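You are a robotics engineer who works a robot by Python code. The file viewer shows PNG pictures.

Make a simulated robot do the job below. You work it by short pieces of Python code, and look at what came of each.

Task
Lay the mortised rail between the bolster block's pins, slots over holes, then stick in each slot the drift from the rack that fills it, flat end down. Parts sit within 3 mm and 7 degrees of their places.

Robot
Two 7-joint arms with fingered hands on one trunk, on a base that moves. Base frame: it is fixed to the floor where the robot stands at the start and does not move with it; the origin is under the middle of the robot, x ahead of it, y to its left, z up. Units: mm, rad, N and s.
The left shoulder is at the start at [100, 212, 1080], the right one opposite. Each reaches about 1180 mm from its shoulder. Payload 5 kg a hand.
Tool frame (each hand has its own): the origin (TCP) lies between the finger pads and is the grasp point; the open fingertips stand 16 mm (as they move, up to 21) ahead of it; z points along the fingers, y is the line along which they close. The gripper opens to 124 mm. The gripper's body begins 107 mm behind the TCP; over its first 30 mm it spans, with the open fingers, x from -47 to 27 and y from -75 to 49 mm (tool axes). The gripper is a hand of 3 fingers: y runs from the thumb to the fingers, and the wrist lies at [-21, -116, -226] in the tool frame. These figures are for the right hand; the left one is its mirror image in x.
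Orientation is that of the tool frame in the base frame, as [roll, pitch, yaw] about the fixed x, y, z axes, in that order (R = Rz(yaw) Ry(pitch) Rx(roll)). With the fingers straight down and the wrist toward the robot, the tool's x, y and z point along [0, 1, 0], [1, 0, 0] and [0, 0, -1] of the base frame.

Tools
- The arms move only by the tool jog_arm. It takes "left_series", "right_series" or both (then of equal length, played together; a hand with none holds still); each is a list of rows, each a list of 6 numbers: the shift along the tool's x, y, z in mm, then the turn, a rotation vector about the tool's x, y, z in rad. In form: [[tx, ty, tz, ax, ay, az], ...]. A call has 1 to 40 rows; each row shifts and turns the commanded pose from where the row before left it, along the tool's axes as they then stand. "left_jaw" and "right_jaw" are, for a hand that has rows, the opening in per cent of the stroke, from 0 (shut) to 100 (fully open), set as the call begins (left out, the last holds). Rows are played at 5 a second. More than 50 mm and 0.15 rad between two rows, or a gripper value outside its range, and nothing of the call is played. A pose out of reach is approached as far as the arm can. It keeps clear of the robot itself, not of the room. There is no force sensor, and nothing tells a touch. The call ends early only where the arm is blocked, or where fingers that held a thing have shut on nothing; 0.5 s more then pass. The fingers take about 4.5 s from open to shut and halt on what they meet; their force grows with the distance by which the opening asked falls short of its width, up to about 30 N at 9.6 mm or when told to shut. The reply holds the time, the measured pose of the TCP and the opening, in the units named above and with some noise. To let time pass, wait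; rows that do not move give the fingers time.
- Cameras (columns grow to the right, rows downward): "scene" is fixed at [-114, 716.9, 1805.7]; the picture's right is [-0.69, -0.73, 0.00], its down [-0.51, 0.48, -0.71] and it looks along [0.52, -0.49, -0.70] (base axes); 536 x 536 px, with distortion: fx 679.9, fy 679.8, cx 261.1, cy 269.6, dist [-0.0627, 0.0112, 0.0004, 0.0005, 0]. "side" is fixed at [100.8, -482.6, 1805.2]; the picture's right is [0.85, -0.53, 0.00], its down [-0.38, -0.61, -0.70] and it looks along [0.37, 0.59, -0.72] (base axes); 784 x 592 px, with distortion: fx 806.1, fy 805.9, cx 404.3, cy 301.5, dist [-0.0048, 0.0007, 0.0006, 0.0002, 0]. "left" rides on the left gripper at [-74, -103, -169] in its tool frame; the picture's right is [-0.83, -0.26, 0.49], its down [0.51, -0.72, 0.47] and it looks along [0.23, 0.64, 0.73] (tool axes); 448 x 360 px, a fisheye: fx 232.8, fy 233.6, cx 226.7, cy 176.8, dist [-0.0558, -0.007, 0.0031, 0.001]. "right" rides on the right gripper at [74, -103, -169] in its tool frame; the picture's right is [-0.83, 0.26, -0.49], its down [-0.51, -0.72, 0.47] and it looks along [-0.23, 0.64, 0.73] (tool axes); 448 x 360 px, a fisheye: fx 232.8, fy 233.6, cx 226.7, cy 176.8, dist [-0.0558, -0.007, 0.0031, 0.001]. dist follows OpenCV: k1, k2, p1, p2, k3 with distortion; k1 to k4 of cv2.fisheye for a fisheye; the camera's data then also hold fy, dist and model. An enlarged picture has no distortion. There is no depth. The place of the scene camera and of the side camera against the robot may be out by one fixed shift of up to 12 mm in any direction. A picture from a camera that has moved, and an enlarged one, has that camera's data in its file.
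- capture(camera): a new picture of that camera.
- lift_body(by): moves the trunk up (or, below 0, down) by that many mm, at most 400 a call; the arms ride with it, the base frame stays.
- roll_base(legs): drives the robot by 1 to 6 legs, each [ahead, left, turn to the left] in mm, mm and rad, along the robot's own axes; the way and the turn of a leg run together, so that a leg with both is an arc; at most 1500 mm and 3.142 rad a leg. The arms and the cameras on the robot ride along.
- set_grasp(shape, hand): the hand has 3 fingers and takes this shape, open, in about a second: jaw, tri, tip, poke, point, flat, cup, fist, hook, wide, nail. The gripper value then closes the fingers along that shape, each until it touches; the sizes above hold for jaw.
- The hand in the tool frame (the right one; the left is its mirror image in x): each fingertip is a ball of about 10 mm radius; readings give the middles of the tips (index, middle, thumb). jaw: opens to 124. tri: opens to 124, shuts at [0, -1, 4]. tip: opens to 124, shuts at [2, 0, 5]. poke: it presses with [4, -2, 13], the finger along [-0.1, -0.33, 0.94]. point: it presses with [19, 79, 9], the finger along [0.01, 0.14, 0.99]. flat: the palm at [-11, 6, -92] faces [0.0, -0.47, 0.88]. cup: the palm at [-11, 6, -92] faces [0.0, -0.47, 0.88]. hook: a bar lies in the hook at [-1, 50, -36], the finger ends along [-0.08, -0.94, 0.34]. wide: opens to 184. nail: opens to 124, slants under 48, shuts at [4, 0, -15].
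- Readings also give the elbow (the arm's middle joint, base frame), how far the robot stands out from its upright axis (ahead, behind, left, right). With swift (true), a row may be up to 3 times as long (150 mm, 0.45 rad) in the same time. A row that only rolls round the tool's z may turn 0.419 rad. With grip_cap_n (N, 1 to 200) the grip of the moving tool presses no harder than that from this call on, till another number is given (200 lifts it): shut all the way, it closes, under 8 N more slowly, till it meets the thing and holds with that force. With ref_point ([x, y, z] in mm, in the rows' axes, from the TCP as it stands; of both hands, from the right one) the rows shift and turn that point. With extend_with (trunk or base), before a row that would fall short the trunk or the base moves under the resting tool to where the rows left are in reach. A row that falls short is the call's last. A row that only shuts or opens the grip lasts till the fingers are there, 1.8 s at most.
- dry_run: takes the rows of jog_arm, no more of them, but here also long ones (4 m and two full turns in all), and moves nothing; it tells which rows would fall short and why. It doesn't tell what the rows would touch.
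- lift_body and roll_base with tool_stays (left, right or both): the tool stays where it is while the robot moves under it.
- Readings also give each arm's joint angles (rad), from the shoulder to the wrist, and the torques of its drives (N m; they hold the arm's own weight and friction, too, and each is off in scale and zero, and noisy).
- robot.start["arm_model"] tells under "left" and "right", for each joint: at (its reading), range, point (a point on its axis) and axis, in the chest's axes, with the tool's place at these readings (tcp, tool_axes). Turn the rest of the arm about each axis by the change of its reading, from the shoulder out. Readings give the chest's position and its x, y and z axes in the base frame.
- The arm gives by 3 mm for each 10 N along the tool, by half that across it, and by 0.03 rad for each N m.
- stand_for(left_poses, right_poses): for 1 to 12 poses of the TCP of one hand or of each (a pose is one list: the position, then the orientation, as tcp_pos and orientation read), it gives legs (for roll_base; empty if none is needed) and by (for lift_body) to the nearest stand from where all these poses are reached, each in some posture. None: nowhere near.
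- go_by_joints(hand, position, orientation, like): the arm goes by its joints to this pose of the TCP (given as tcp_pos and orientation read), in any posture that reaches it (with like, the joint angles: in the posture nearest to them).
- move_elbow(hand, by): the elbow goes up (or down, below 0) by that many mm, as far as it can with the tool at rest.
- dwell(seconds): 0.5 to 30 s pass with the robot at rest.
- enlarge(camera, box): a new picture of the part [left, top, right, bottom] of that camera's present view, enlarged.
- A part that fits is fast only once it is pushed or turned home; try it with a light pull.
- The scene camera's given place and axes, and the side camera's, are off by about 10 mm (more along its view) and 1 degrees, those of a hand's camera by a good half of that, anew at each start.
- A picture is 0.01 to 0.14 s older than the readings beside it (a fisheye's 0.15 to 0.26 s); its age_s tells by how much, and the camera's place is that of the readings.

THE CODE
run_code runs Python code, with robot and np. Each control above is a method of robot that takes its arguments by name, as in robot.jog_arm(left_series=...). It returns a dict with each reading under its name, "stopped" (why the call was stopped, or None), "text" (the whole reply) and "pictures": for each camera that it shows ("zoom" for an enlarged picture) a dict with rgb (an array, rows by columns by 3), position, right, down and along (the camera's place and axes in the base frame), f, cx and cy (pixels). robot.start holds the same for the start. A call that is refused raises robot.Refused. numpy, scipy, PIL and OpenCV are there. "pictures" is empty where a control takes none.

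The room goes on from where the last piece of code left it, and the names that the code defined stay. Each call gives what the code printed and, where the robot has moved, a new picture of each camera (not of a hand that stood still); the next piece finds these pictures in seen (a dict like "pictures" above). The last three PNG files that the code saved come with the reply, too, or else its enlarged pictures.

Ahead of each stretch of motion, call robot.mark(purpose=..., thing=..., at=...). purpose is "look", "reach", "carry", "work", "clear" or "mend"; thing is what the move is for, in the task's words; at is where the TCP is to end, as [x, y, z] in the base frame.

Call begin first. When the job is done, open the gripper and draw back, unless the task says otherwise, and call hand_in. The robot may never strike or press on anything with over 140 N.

Request:
begin()

```text
The code runs in /workdir/runs/start0.
time: 0.0
left_tcp_pos: [522.6, 457.1, 1058.4]
left_orientation: [-3.141, 0.001, 1.571]
left_finger_gap: 123.3
left_shape: jaw
left_fingertips: [[-9.4, 70.8, 3.6], [16.2, 70.7, 4.6], [0.2, -72.0, 1.3]]
left_joint angles: [0.684, 1.361, 0.654, 2.271, 1.468, -1.717, 0.569]
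left_joint torques: [16.09, 31.17, 12.57, -3.26, -0.61, 0.82, 0.07]
left_elbow: [133.9, 687.6, 1003.3]
right_tcp_pos: [601.6, 3.4, 1127.4]
right_orientation: [-3.141, 0.001, 1.569]
right_finger_gap: 124.0
right_shape: jaw
right_fingertips: [[9.4, 70.7, 3.3], [-15.6, 70.7, 4.3], [-0.5, -71.8, 1.9]]
right_joint angles: [2.353, 0.499, -1.049, 2.128, 1.312, -2.011, 1.454]
right_joint torques: [36.57, 0.55, 16.36, -5.41, -1.14, -0.06, 0.2]
right_elbow: [530.8, -413.1, 1162.0]
trunk travel left (down, up): [-268.0, 295.0]
robot x, y, heading: [-0.8, 2.2, 0.001]
stands out: [697.0, 298.0, 771.0, 502.0]
chest position: [83.1, 0.1, 1091.3]
chest axes: [[0.804, 0.0, -0.5946], [0.0, 1.0, 0.0], [0.5946, 0.0, 0.804]]
at 0 s; pictures: scene, right, left, side
```

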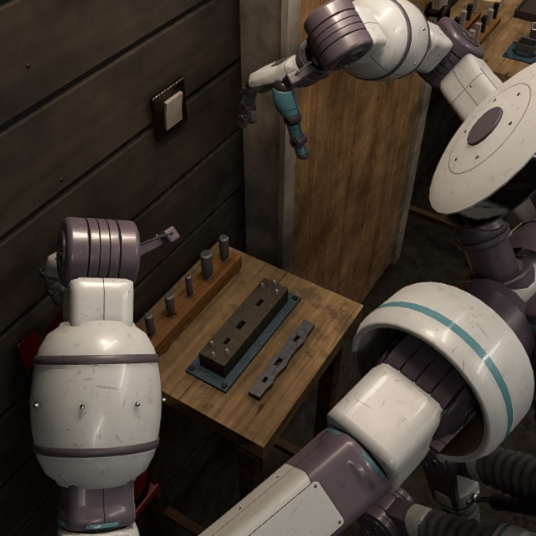

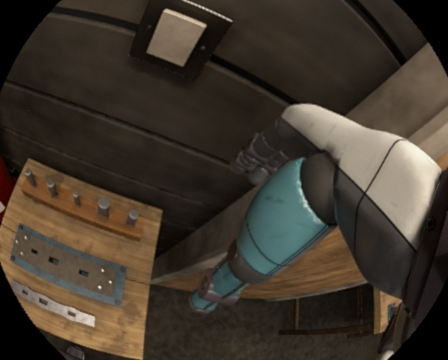

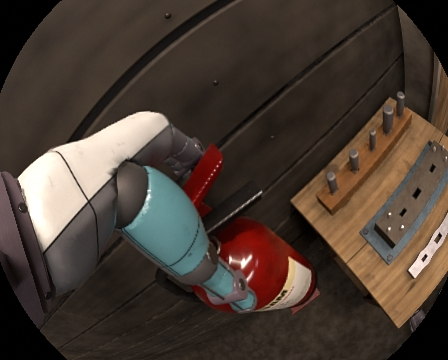

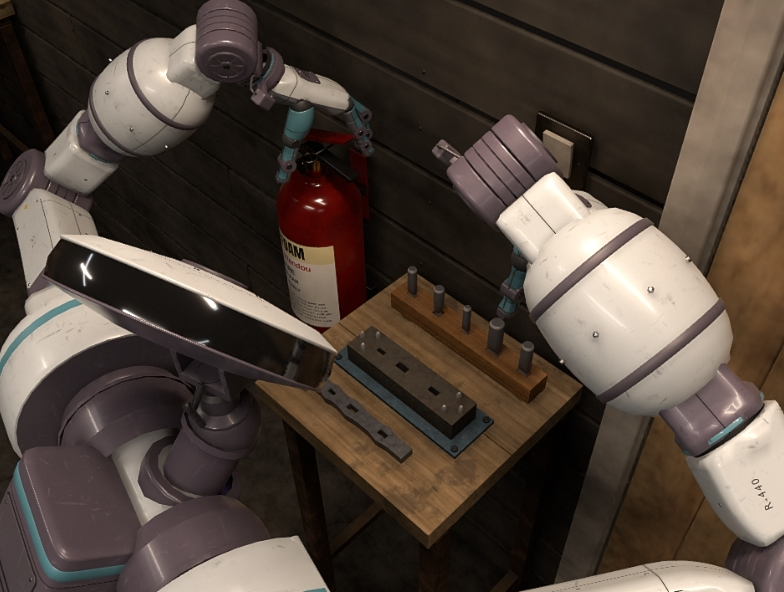

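```python
from PIL import Image
import cv2
print(robot.start.keys())
print(robot.start['arm_model'])
for k,p in robot.start['pictures'].items(): print(k,{a:(b if a!='rgb' else b.shape) for a,b in p.items()})
def sv(p,name): Image.fromarray(p['rgb']).save(name)
r=robot.enlarge(camera='side',box=[300,300,520,480]); z1=r['pictures']['zoom']; sv(z1,'z1.png')
print(r['text'],{a:(b if a!='rgb' else b.shape) for a,b in z1.items()})
r=robot.enlarge(camera='scene',box=[175,260,325,410]); z2=r['pictures']['zoom']; sv(z2,'z2.png')
r=robot.enlarge(camera='side',box=[385,255,560,410]); z3=r['pictures']['zoom']; sv(z3,'z3.png')
```

```text
dict_keys(['stopped', 'text', 'time', 'left_tcp_pos', 'left_orientation', 'left_finger_gap', 'left_shape', 'left_fingertips', 'left_joint angles', 'left_joint torques', 'left_elbow', 'right_tcp_pos', 'right_orientation', 'right_finger_gap', 'right_shape', 'right_fingertips', 'right_joint angles', 'right_joint torques', 'right_elbow', 'trunk travel left (down, up)', 'robot x, y, heading', 'stands out', 'chest position', 'chest axes', 'pictures', 'arm_model'])
{'left': {'at': [0.68487, 1.36118, 0.65363, 2.27067, 1.46747, -1.71653, 0.56968], 'range': [[-1.15192, 2.96706], [-0.40143, 2.56563], [-2.56563, 2.56563], [0.03491, 2.51327], [-2.86234, 2.86234], [-2.00713, 2.00713], [-3.00197, 3.00197]], 'point': [[20.0, 127.9, 0.0], [20.0, 211.7, 0.0], [38.9, 352.1, -23.1], [91.5, 684.2, -42.5], [114.5, 638.6, 94.1], [143.8, 478.5, 346.4], [196.5, 478.5, 330.7]], 'axis': [[0.0, -1.0, 0.0], [0.7745, 0.0, 0.6326], [-0.1316, -0.9781, 0.1611], [0.9622, -0.1652, -0.2168], [-0.0978, 0.5333, -0.8402], [-0.1538, -0.8422, -0.5167], [-0.9586, 0.0004, 0.2847]], 'slides': [False, False, False, False, False, False, False], 'tcp': [371.0, 457.0, 233.8], 'tool_axes': [[0.0003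, 1.0, -0.0003], [0.8043, -0.0001, 0.5943], [0.5943, -0.0005, -0.8043]]}, 'right': {'at': [2.35323, 0.50004, -1.04842, 2.12668, 1.31249, -2.00992, 1.45386], 'range': [[-1.15192, 2.96706], [-0.40143, 2.56563], [-2.56563, 2.56563], [0.03491, 2.51327], [-2.86234, 2.86234], [-2.00713, 2.00713], [-3.00197, 3.00197]], 'point': [[20.0, -128.0, 0.0], [20.0, -211.7, 0.0], [109.3, -280.5, 88.8], [315.7, -413.8, 319.2], [280.3, -286.9, 381.8], [167.1, -17.0, 448.7], [219.8, -17.0, 433.1]], 'axis': [[0.0, -1.0, 0.0], [0.7051, 0.0, -0.7092], [0.6223, -0.4794, 0.6187], [-0.7807, -0.4378, 0.4459], [-0.377, 0.899, 0.2228], [0.2826, -0.1175, 0.952], [0.9587, -0.0005, -0.2846]], 'slides': [False, False, False, False, False, False, False], 'tcp': [394.3, 4.3, 336.2], 'tool_axes': [[0.0007, 1.0, 0.0006], [0.8042, -0.0009, 0.5943], [0.5943, 0.0001, -0.8042]]}}
scene {'position': array([-114. ,  716.9, 1805.7]), 'right': array([-0.6883, -0.7255,  0.    ]), 'down': array([-0.5095,  0.4834, -0.7119]), 'along': array([ 0.5164, -0.49  , -0.7023]), 'f': 679.9, 'cx': 261.1, 'cy': 269.6, 'fy': 679.8, 'dist': array([-0.0627,  0.0112,  0.0004,  0.0005,  0.    ]), 'model': 'radial', 'age_s': 0.1, 'rgb': (536, 536, 3)}
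right {'position': array([ 498.6,   78.9, 1296.3]), 'right': array([ 0.2628, -0.8308,  0.4907]), 'down': array([-0.7215, -0.5068, -0.4717]), 'along': array([ 0.6406, -0.2302, -0.7325]), 'f': 232.8, 'cx': 226.7, 'cy': 176.8, 'fy': 233.6, 'dist': array([-0.0558, -0.007 ,  0.0031,  0.001 ]), 'model': 'fisheye', 'age_s': 0.203, 'rgb': (360, 448, 3)}
left {'position': array([ 420.1,  383.4, 1229.5]), 'right': array([-0.2626, -0.83  , -0.492 ]), 'down': array([-0.7216,  0.5074, -0.471 ]), 'along': array([ 0.6406,  0.2314, -0.7322]), 'f': 232.8, 'cx': 226.7, 'cy': 176.8, 'fy': 233.6, 'dist': array([-0.0558, -0.007 ,  0.0031,  0.001 ]), 'model': 'fisheye', 'age_s': 0.218, 'rgb': (360, 448, 3)}
side {'position': array([ 100.8, -482.6, 1805.2]), 'right': array([ 0.85  , -0.5269,  0.    ]), 'down': array([-0.378 , -0.6099, -0.6965]), 'along': array([ 0.367 ,  0.592 , -0.7175]), 'f': 806.1, 'cx': 404.3, 'cy': 301.5, 'fy': 805.9, 'dist': array([-0.0048,  0.0007,  0.0006,  0.0002,  0.    ]), 'model': 'radial', 'age_s': 0.063, 'rgb': (592, 784, 3)}
3.28 times; it has an f, cx and cy of its own {'position': array([ 100.8, -482.6, 1805.2]), 'right': array([ 0.85  , -0.5269,  0.    ]), 'down': array([-0.378 , -0.6099, -0.6965]), 'along': array([ 0.367 ,  0.592 , -0.7175]), 'f': 2646.6, 'cx': 373.2, 'cy': 4.9, 'age_s': 0.063, 'rgb': (591, 784, 3)}
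at 0 s; pictures: z1.png, z2.png, z3.png
```

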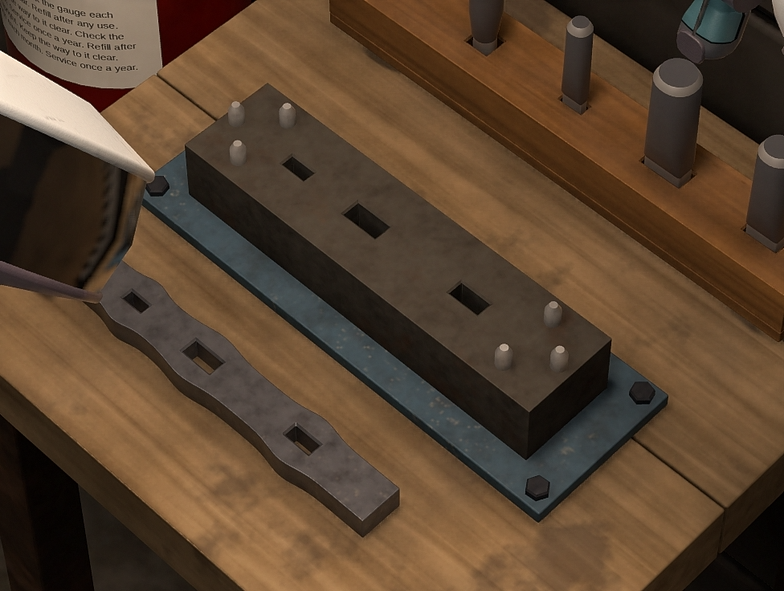

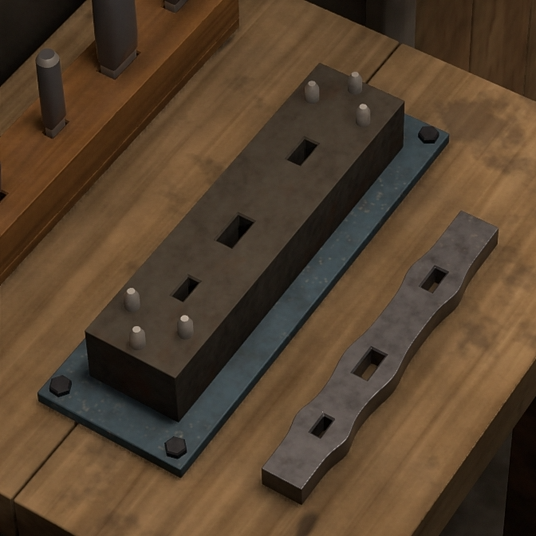

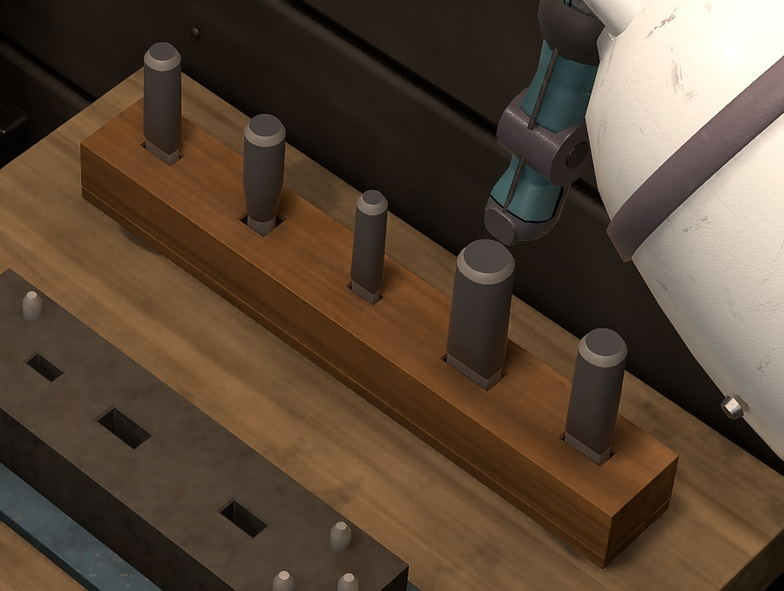

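```python
Z={}
def zoom(name,cam,box,save=True):
    r=robot.enlarge(camera=cam,box=[float(b) for b in box]); p=r['pictures']['zoom']; Z[name]=p
    if save: sv(p,name+'.png')
    return p
zoom('sA','side',[395,258,495,338]); zoom('sB','side',[455,305,555,390]); zoom('cA','scene',[130,270,210,350])
for n in Z: print(n,Z[n]['f'],Z[n]['cx'],Z[n]['cy'],Z[n]['rgb'].shape)
```

```text
sA 5954.9 91.3 321.5 (591, 784, 3)
sB 5608.8 -308.8 -24.6 (591, 784, 3)
cA 4530.7 876.6 -2.3 (536, 536, 3)
at 0 s; pictures: sA.png, sB.png, cA.png
```

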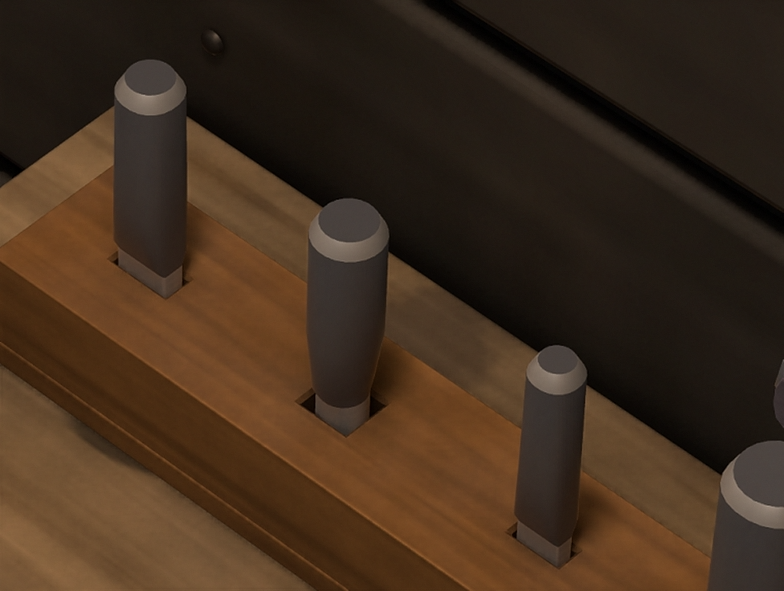

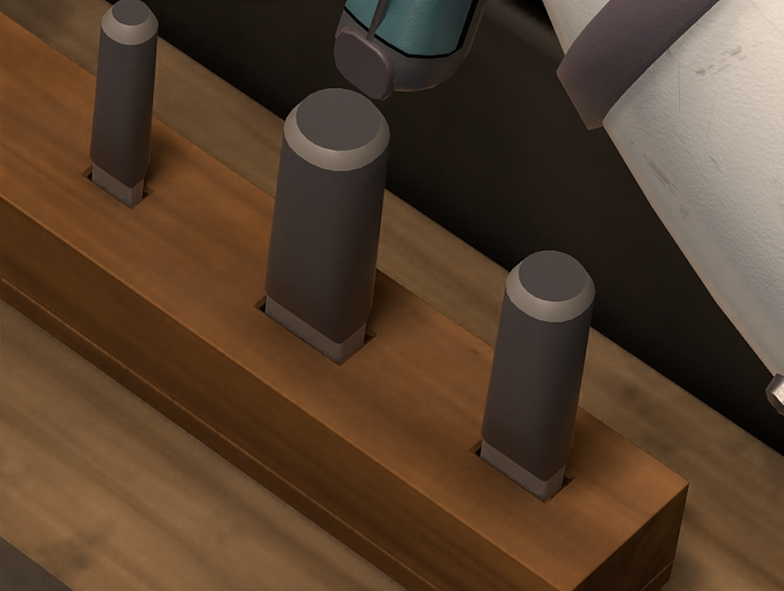

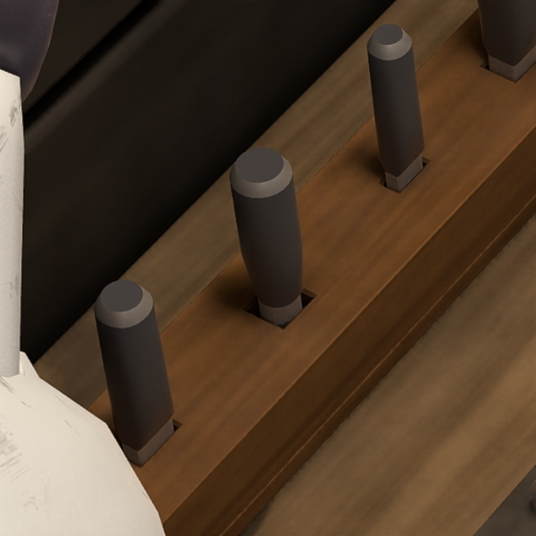

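```python
zoom('cB','scene',[175,225,250,300]); zoom('lA','left',[310,80,430,210]); zoom('rA','right',[15,155,150,250])
```

```text
at 0 s; pictures: cB.png, lA.png, rA.png
```

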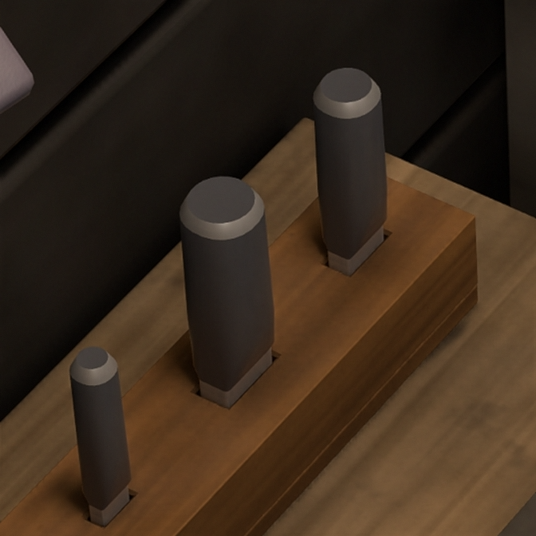

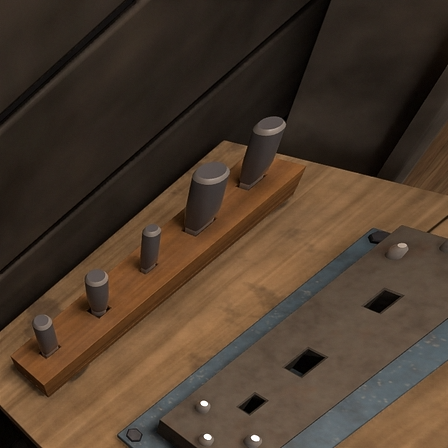

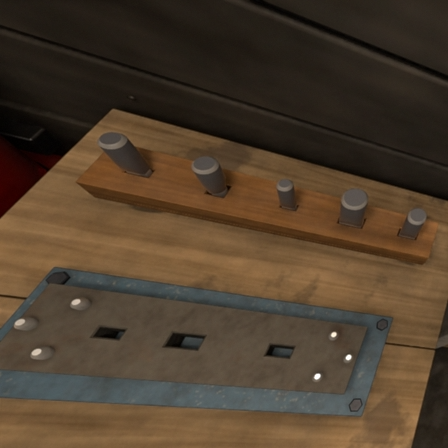

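```python
zoom('sC','side',[335,318,435,393]); zoom('sD','side',[400,370,505,465]); zoom('sE','side',[312,375,422,468])
```

```text
at 0 s; pictures: sC.png, sD.png, sE.png
```

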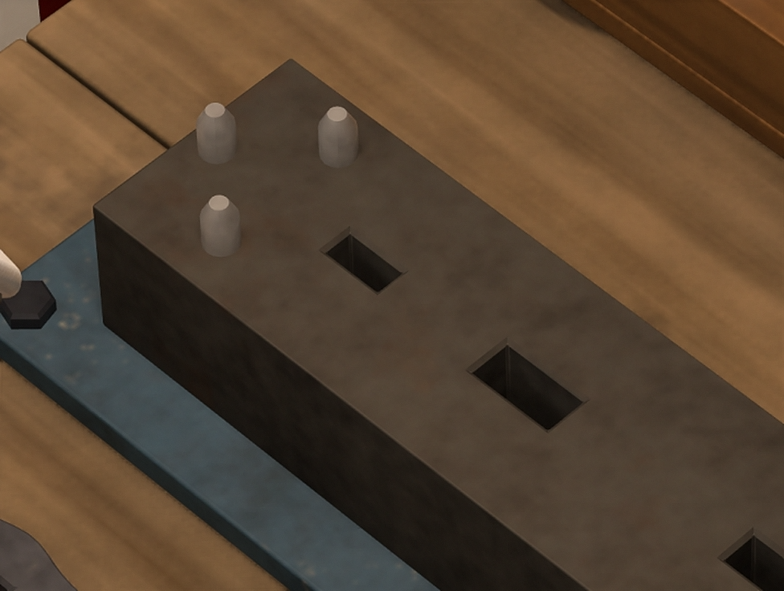

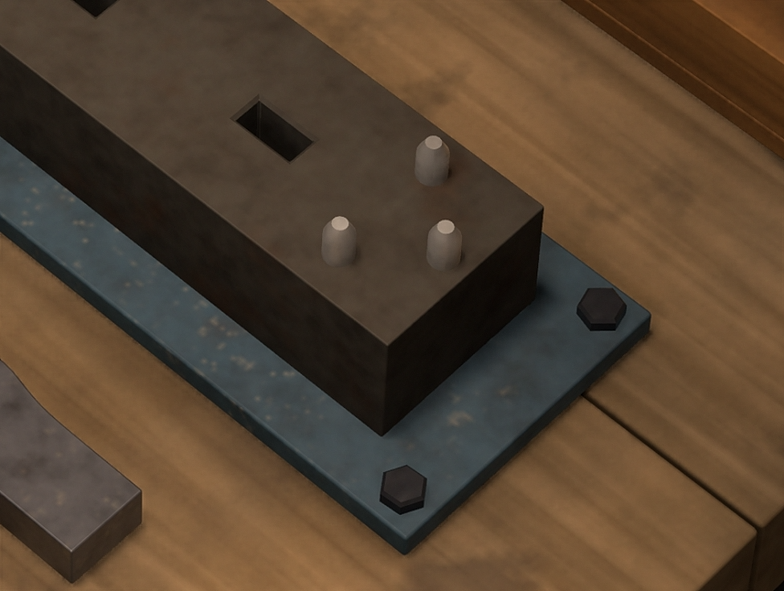

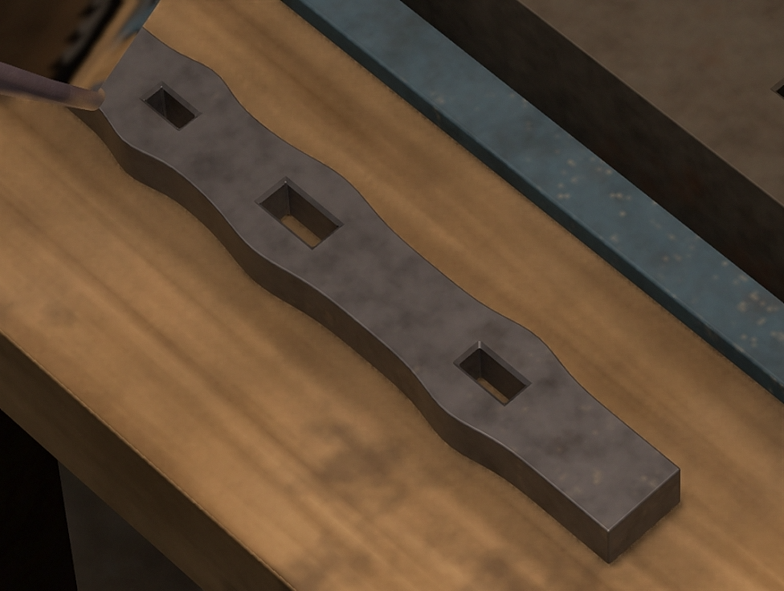

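```python
zoom('cC','scene',[182,312,262,395]); zoom('cD','scene',[232,268,312,348]); zoom('cE','scene',[238,315,325,402])
```

```text
at 0 s; pictures: cC.png, cD.png, cE.png
```

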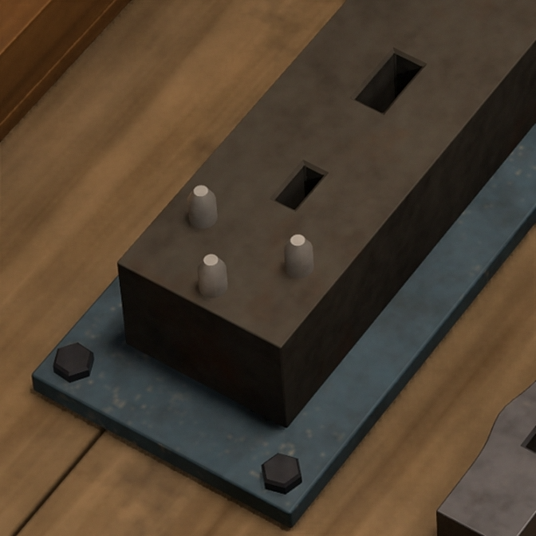

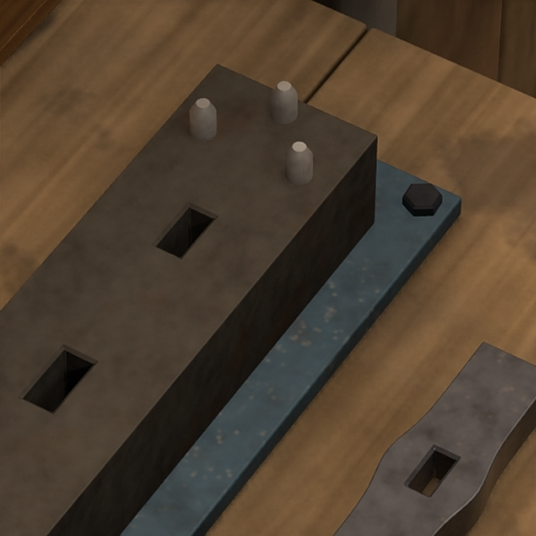

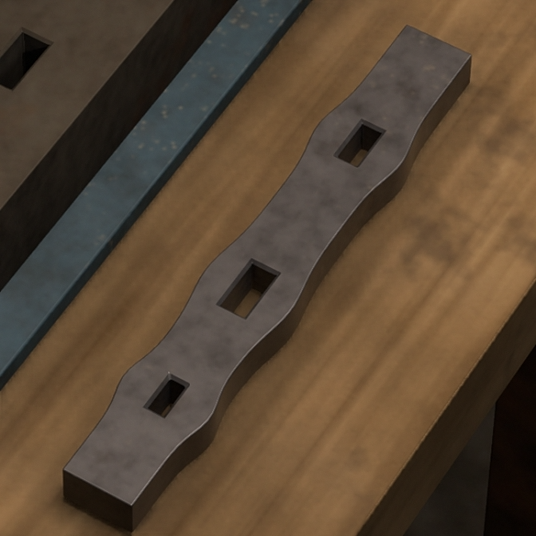

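```python
zoom('lB','left',[355,190,430,265]); zoom('rB','right',[65,245,135,315]); zoom('rC','right',[5,220,75,290])
for n in ['lB','rB','rC','lA','rA']: print(n,{a:(b if a!='rgb' else b.shape) for a,b in Z[n].items()})
```

```text
lB {'position': array([ 420.1,  383.4, 1229.5]), 'right': array([-0.2626, -0.83  , -0.492 ]), 'down': array([-0.7216,  0.5074, -0.471 ]), 'along': array([ 0.6406,  0.2314, -0.7322]), 'f': 533.7, 'cx': -336.3, 'cy': 37.1, 'age_s': 0.218, 'rgb': (448, 448, 3)}
rB {'position': array([ 498.6,   78.9, 1296.3]), 'right': array([ 0.2628, -0.8308,  0.4907]), 'down': array([-0.7215, -0.5068, -0.4717]), 'along': array([ 0.6406, -0.2302, -0.7325]), 'f': 675.1, 'cx': 742.2, 'cy': -201.7, 'age_s': 0.203, 'rgb': (448, 448, 3)}
rC {'position': array([ 498.6,   78.9, 1296.3]), 'right': array([ 0.2628, -0.8308,  0.4907]), 'down': array([-0.7215, -0.5068, -0.4717]), 'along': array([ 0.6406, -0.2302, -0.7325]), 'f': 233.8, 'cx': 501.3, 'cy': -53.7, 'age_s': 0.203, 'rgb': (448, 448, 3)}
lA {'position': array([ 420.1,  383.4, 1229.5]), 'right': array([-0.2626, -0.83  , -0.492 ]), 'down': array([-0.7216,  0.5074, -0.471 ]), 'along': array([ 0.6406,  0.2314, -0.7322]), 'f': 397.5, 'cx': -151.3, 'cy': 322.9, 'age_s': 0.218, 'rgb': (448, 448, 3)}
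rA {'position': array([ 498.6,   78.9, 1296.3]), 'right': array([ 0.2628, -0.8308,  0.4907]), 'down': array([-0.7215, -0.5068, -0.4717]), 'along': array([ 0.6406, -0.2302, -0.7325]), 'f': 369.9, 'cx': 575.6, 'cy': 152.1, 'age_s': 0.203, 'rgb': (448, 448, 3)}
at 0 s; pictures: lB.png, rB.png, rC.png
```

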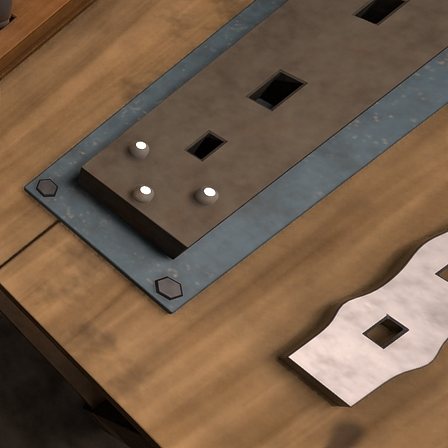

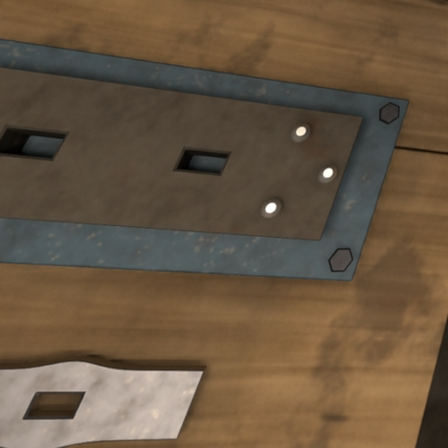

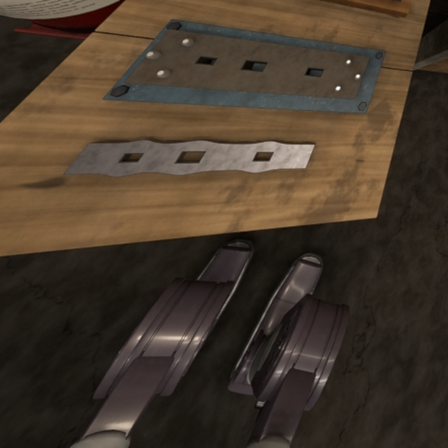

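```python
from scipy.optimize import least_squares
from scipy.spatial.transform import Rotation as Rot
np.set_printoptions(precision=2,suppress=True,linewidth=150)
CAM={'s':'side','c':'scene','l':'left','r':'right'}
corr={k:np.zeros(6) for k in 'sclr'}
def campose(n,c=None):
    p=Z[n]; c=corr[n[0]] if c is None else c
    R=np.array([p['right'],p['down'],p['along']]).T
    U,_,Vt=np.linalg.svd(R); R=U@Vt
    return np.array(p['position'])+R@c[:3], R@Rot.from_rotvec(c[3:]).as_matrix()
def proj(n,X,c=None):
    o,R=campose(n,c); q=(np.atleast_2d(X)-o)@R; p=Z[n]
    return np.squeeze(np.c_[p['f']*q[:,0]/q[:,2]+p['cx'],p['f']*q[:,1]/q[:,2]+p['cy']])
def ray(n,uv,c=None):
    o,R=campose(n,c); p=Z[n]; d=R@np.array([(uv[0]-p['cx'])/p['f'],(uv[1]-p['cy'])/p['f'],1]); return o,d/np.linalg.norm(d)
def tri(obs):
    A=np.zeros((3,3));b=np.zeros(3)
    for n,uv in obs:
        o,d=ray(n,uv);M=np.eye(3)-np.outer(d,d);A+=M;b+=M@o
    X=np.linalg.solve(A,b)
    return X,[float(np.linalg.norm(np.cross(X-ray(n,uv)[0],ray(n,uv)[1]))) for n,uv in obs]
def onz(n,uv,z):
    o,d=ray(n,uv); return o+d*(z-o[2])/d[2]
OBS={
'PLe':[('sC',(215,109.5)),('cC',(210.5,260)),('lB',(145.5,190)),('lA',(207,438))],
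'PLf':[('sC',(337,114)),('cC',(200.5,191)),('lB',(141,146)),('lA',(204,404.5)),('rA',(77,303))],
'PLn':[('sC',(218.5,202.5)),('cC',(297.5,240.5)),('lB',(209,191.5)),('rA',(38.5,353))],
'PRf':[('sD',(433.5,142.5)),('cD',(203,104)),('rB',(301,131.5)),('lA',(402,247))],
'PRn':[('sD',(340,223)),('cD',(299.5,147)),('rB',(271,207.5))],
'PRe':[('sD',(445.5,227)),('cD',(283.5,86.5)),('rB',(328,173))],
'BLf':[('sC',(291,59)),('cC',(118,264)),('lB',(82,168))],
'BLn':[('sC',(93,207)),('cC',(280,348)),('lB',(188,246.5))],
'BRf':[('sD',(543.5,207)),('cD',(217,64)),('rB',(362,117))],
'BRn':[('sD',(387,345)),('cD',(377.5,137)),('rB',(321,239.5))],
'D1':[('sA',(150.5,77)),('cA',(121,296)),('lA',(42,319.5)),('rA',(112,139))],
'D2':[('sA',(349,220)),('cA',(259.5,165)),('lA',(96.5,275)),('rA',(205.5,163.5))],
'D3':[('sA',(557,359.5)),('cA',(387.5,35)),('cB',(92.5,358)),('lA',(151.5,229)),('rA',(285.5,185))],
'D4':[('sB',(337.5,119)),('cB',(221,200)),('lA',(211,171)),('rA',(354,198))],
'D5':[('sB',(552,276)),('cB',(346.5,85)),('lA',(270,123.5)),('rA',(417,215))],
'RRf':[('sE',(680,468.5)),('cE',(407,26)),('rB',(204,371))],
'RRn':[('sE',(609,530)),('cE',(471,55.5)),('rB',(177,438))],
'RLf':[('cE',(63,470)),('lB',(288.5,357))],
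'RLn':[('cE',(132,505.5)),('lB',(352,404))],
'hLf':[('cC',(73.5,358.5)),('lB',(47,187))],
'hLn':[('cC',(282,469)),('lB',(169,287))],
'hRf':[('sD',(601.5,305)),('rB',(389,112.5))],
'hRn':[('sD',(404,485)),('cD',(422.5,196.5)),('rB',(340.5,260))],
}
for k,o in OBS.items():
    X,e=tri(o); print(k,X,np.round(e,1))
names=list(OBS)
def res(x):
    cs={k:x[6*i:6*i+6] for i,k in enumerate('sclr')}; P=dict(zip(names,x[24:].reshape(-1,3)))
    r=[]
    for k in names:
        for n,uv in OBS[k]: r+=list((proj(n,P[k],cs[n[0]])-uv)/0.8)
    for k in 'sc': r+=list(cs[k][:3]/np.array([8,8,11]))+list(cs[k][3:]/0.011)
    for k in 'lr': r+=list(cs[k][:3]/3.5)+list(cs[k][3:]/0.007)
    for grp in (['PLe','PLf','PLn','PRe','PRf','PRn'],['BLf','BLn','BRf','BRn'],['RRf','RRn','RLf','RLn'],['hLf','hLn','hRf','hRn']):
        z=np.array([P[g][2] for g in grp]); r+=list((z-z.mean())/0.15)
    return np.array(r)
x0=np.r_[np.zeros(24),np.concatenate([tri(OBS[k])[0] for k in names])]
s=least_squares(res,x0,x_scale='jac')
print(s.cost,len(s.fun)-len(x0))
for i,k in enumerate('sclr'): corr[k]=s.x[6*i:6*i+6]; print(k,corr[k][:3],np.degrees(corr[k][3:]))
P=dict(zip(names,s.x[24:].reshape(-1,3)))
cov=np.linalg.inv(s.jac.T@s.jac); sd=np.sqrt(np.diag(cov))
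for i,k in enumerate(names): print(k,P[k],sd[24+3*i:27+3*i],[np.round(proj(n,P[k])-uv,1).tolist() for n,uv in OBS[k]])
```

```text
PLe [480.35 274.21 866.56] [10.7  8.5  8.   8.9]
PLf [499.16 261.09 867.94] [12.2  8.5  7.6  8.   3.4]
PLn [468.93 251.42 870.31] [10.1  5.6 10.1  4.4]
PRf [541.04  95.03 867.28] [10.4  7.3  6.8 10.1]
PRn [510.43  85.06 874.16] [8.3 1.5 9. ]
PRe [530.47  71.42 873.67] [8.2 1.6 9.2]
BLf [506.87 285.14 855.16] [ 8.3  5.7 11.7]
BLn [454.09 271.89 855.73] [ 7.7  5.5 11.1]
BRf [558.59  71.11 861.66] [8.4 1.9 9.6]
BRn [505.91  57.95 861.8 ] [8.1 1.7 9. ]
D1 [600.55 317.91 907.54] [10.1  4.8  9.1  4.7]
D2 [615.28 260.9  903.58] [9.8 5.6 9.1 5.4]
D3 [629.23 202.64 904.23] [ 9.5  4.3  4.5 11.2  6.4]
D4 [644.07 146.56 911.39] [9.8 6.9 8.6 7.6]
D5 [658.86  88.69 906.79] [9.3 7.3 8.2 7.8]
RRf [448.7   72.14 831.44] [8.4 1.7 9.1]
RRn [426.79  66.86 831.57] [8.4 1.9 9.2]
RLf [394.2  272.05 844.59] [5.8 5.8]
RLn [373.75 265.   841.64] [5.9 5.9]
hLf [495.2  311.02 852.89] [4.2 4.2]
hLn [432.7  292.5  845.66] [5.4 5.4]
hRf [572.03  62.07 819.81] [8.6 8.6]
hRn [501.4   42.61 828.61] [8.5 2.  9.7]
24.568640050921154 99
s [-11.45  -6.52   3.07] [-0.46 -0.12  0.15]
c [  0.24   1.25 -10.26] [-0.53 -0.14  0.41]
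l [ 1.05 -2.52  0.25] [-0.05 -0.17 -0.19]
r [-0.26  0.91  1.54] [ 0.32  0.11 -0.21]
PLe [477.99 277.16 862.11] [2.81 2.55 4.2 ] [[-0.0, 0.1], [-0.3, 0.4], [-0.0, 0.2], [0.5, -1.1]]
PLf [498.09 263.32 862.08] [2.85 2.55 4.21] [[-0.2, -0.1], [0.1, 0.5], [0.1, -0.5], [0.3, -0.8], [0.2, -0.2]]
PLn [466.52 255.5  862.1 ] [2.79 2.52 4.2 ] [[0.5, 0.1], [-0.2, 0.3], [0.5, 0.5], [-0.5, -0.4]]
PRf [538.76  98.54 862.05] [2.97 2.72 4.21] [[-0.4, 0.0], [0.3, -0.3], [-0.0, 0.0], [-0.7, -0.8]]
PRn [507.2   90.73 862.1 ] [2.88 2.71 4.2 ] [[-0.1, 0.0], [-0.1, 0.2], [0.3, 0.0]]
PRe [527.43  76.97 862.04] [2.94 2.77 4.2 ] [[0.1, -0.4], [0.7, 0.0], [-0.1, -0.4]]
BLf [502.78 290.59 849.82] [2.89 2.59 4.29] [[-0.7, 0.5], [-0.5, -0.5], [-0.1, -1.0]]
BLn [449.59 277.3  849.82] [2.78 2.54 4.29] [[0.6, -0.5], [0.6, 0.3], [-0.1, 0.8]]
BRf [555.9   76.58 849.84] [3.05 2.79 4.29] [[0.1, -0.4], [0.2, 0.6], [0.7, 0.3]]
BRn [502.54  63.42 849.84] [2.9  2.8  4.29] [[0.4, 0.3], [-0.2, -0.3], [-1.0, 0.2]]
D1 [598.93 322.79 900.76] [3.13 2.72 4.03] [[0.1, -0.0], [0.0, -0.3], [-0.6, 0.8], [-0.0, 0.5]]
D2 [613.09 265.26 897.93] [3.16 2.64 4.04] [[0.2, 0.0], [-0.1, -0.3], [-0.2, 0.7], [-0.4, 0.8]]
D3 [627.41 207.92 897.72] [3.21 2.64 4.03] [[0.0, 0.3], [0.5, -0.2], [-0.6, 0.2], [0.3, -0.5], [-0.8, -0.9]]
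D4 [641.38 150.5  907.63] [3.26 2.71 3.97] [[-0.1, -0.1], [-0.0, 0.2], [0.2, 0.1], [0.9, -0.0]]
D5 [655.66  92.9  903.67] [3.35 2.85 4.01] [[0.1, -0.2], [0.2, 0.1], [-0.0, 0.5], [0.4, 0.3]]
RRf [444.71  77.7  818.33] [2.86 2.74 4.47] [[-0.3, 0.2], [-0.1, -0.3], [0.0, -0.3]]
RRn [422.47  72.32 818.36] [2.85 2.75 4.47] [[-0.2, 0.2], [-0.3, 0.1], [0.2, -0.0]]
RLf [397.37 268.52 818.36] [2.82 2.53 4.47] [[0.5, 0.2], [-0.5, -0.2]]
RLn [375.39 262.41 818.28] [2.83 2.53 4.47] [[0.2, -1.0], [-0.6, 1.2]]
hLf [507.56 305.95 815.84] [2.99 2.62 4.51] [[-0.2, 0.1], [0.4, -0.1]]
hLn [438.68 288.64 815.84] [2.83 2.57 4.51] [[-0.3, 0.2], [0.6, -0.3]]
hRf [567.24  64.92 815.82] [3.16 2.87 4.51] [[0.2, -0.3], [-0.1, 0.6]]
hRn [498.16  47.83 815.85] [2.96 2.86 4.51] [[-0.3, 0.3], [-0.2, -0.1], [0.3, -0.3]]
at 0 s; pictures: none, as the robot has not moved
```

```python
from PIL import ImageDraw
def crop(n,c,half=40,k=6,gain=1.6,marks=None):
    im=Z[n]['rgb']; x0=int(round(c[0]))-half; y0=int(round(c[1]))-half
    I=Image.fromarray(np.clip(im.astype(float)*gain,0,255).astype(np.uint8)).crop((x0,y0,x0+2*half,y0+2*half)).resize((2*half*k,2*half*k),Image.BICUBIC)
    d=ImageDraw.Draw(I); st=10 if half<=60 else (20 if half<=130 else 50)
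    for x in range((x0//st+1)*st,x0+2*half,st):
        X=(x-x0+.5)*k; d.line([(X,0),(X,6)],fill='yellow'); d.text((X-8,7),str(x),fill='yellow')
    for y in range((y0//st+1)*st,y0+2*half,st):
        Y=(y-y0+.5)*k; d.line([(0,Y),(6,Y)],fill='yellow'); d.text((8,Y-5),str(y),fill='yellow')
    for m in (marks or []):
        pts=[((u-x0+.5)*k,(v-y0+.5)*k) for u,v in np.atleast_2d(m)]
        if len(pts)>1: d.line(pts,fill='lime',width=1)
        else: d.ellipse([pts[0][0]-2,pts[0][1]-2,pts[0][0]+2,pts[0][1]+2],outline='red')
    d.text((2*half*k-40,2*half*k-14),n,fill='cyan')
    return I
def sheet(ims,name,cols=3):
    w=max(i.width for i in ims);h=max(i.height for i in ims);rows=(len(ims)+cols-1)//cols
    S=Image.new('RGB',(w*min(cols,len(ims)),h*rows))
    for j,i in enumerate(ims): S.paste(i,((j%cols)*w,(j//cols)*h))
    S.save(name)
sheet([crop('sA',(150,268),50,5),crop('sA',(342,405),50,5),crop('sA',(543,538),50,5),crop('sB',(316,325),66,4),crop('sB',(523,465),60,4)],'a.png')
sheet([crop('sE',(171,106),50,5),crop('sE',(299,213),50,5),crop('sE',(492,373),50,5),crop('cE',(167,396),40,6),crop('cE',(248,289),40,6),crop('cE',(360,143),40,6)],'b.png')
sheet([crop('cA',(148,440),50,5),crop('cA',(280,305),50,5),crop('cB',(110,495),40,6),crop('cB',(237,378),50,5),crop('cB',(357,250),50,5)],'c.png')
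```

```text
at 0 s; pictures: a.png, b.png, c.png
```

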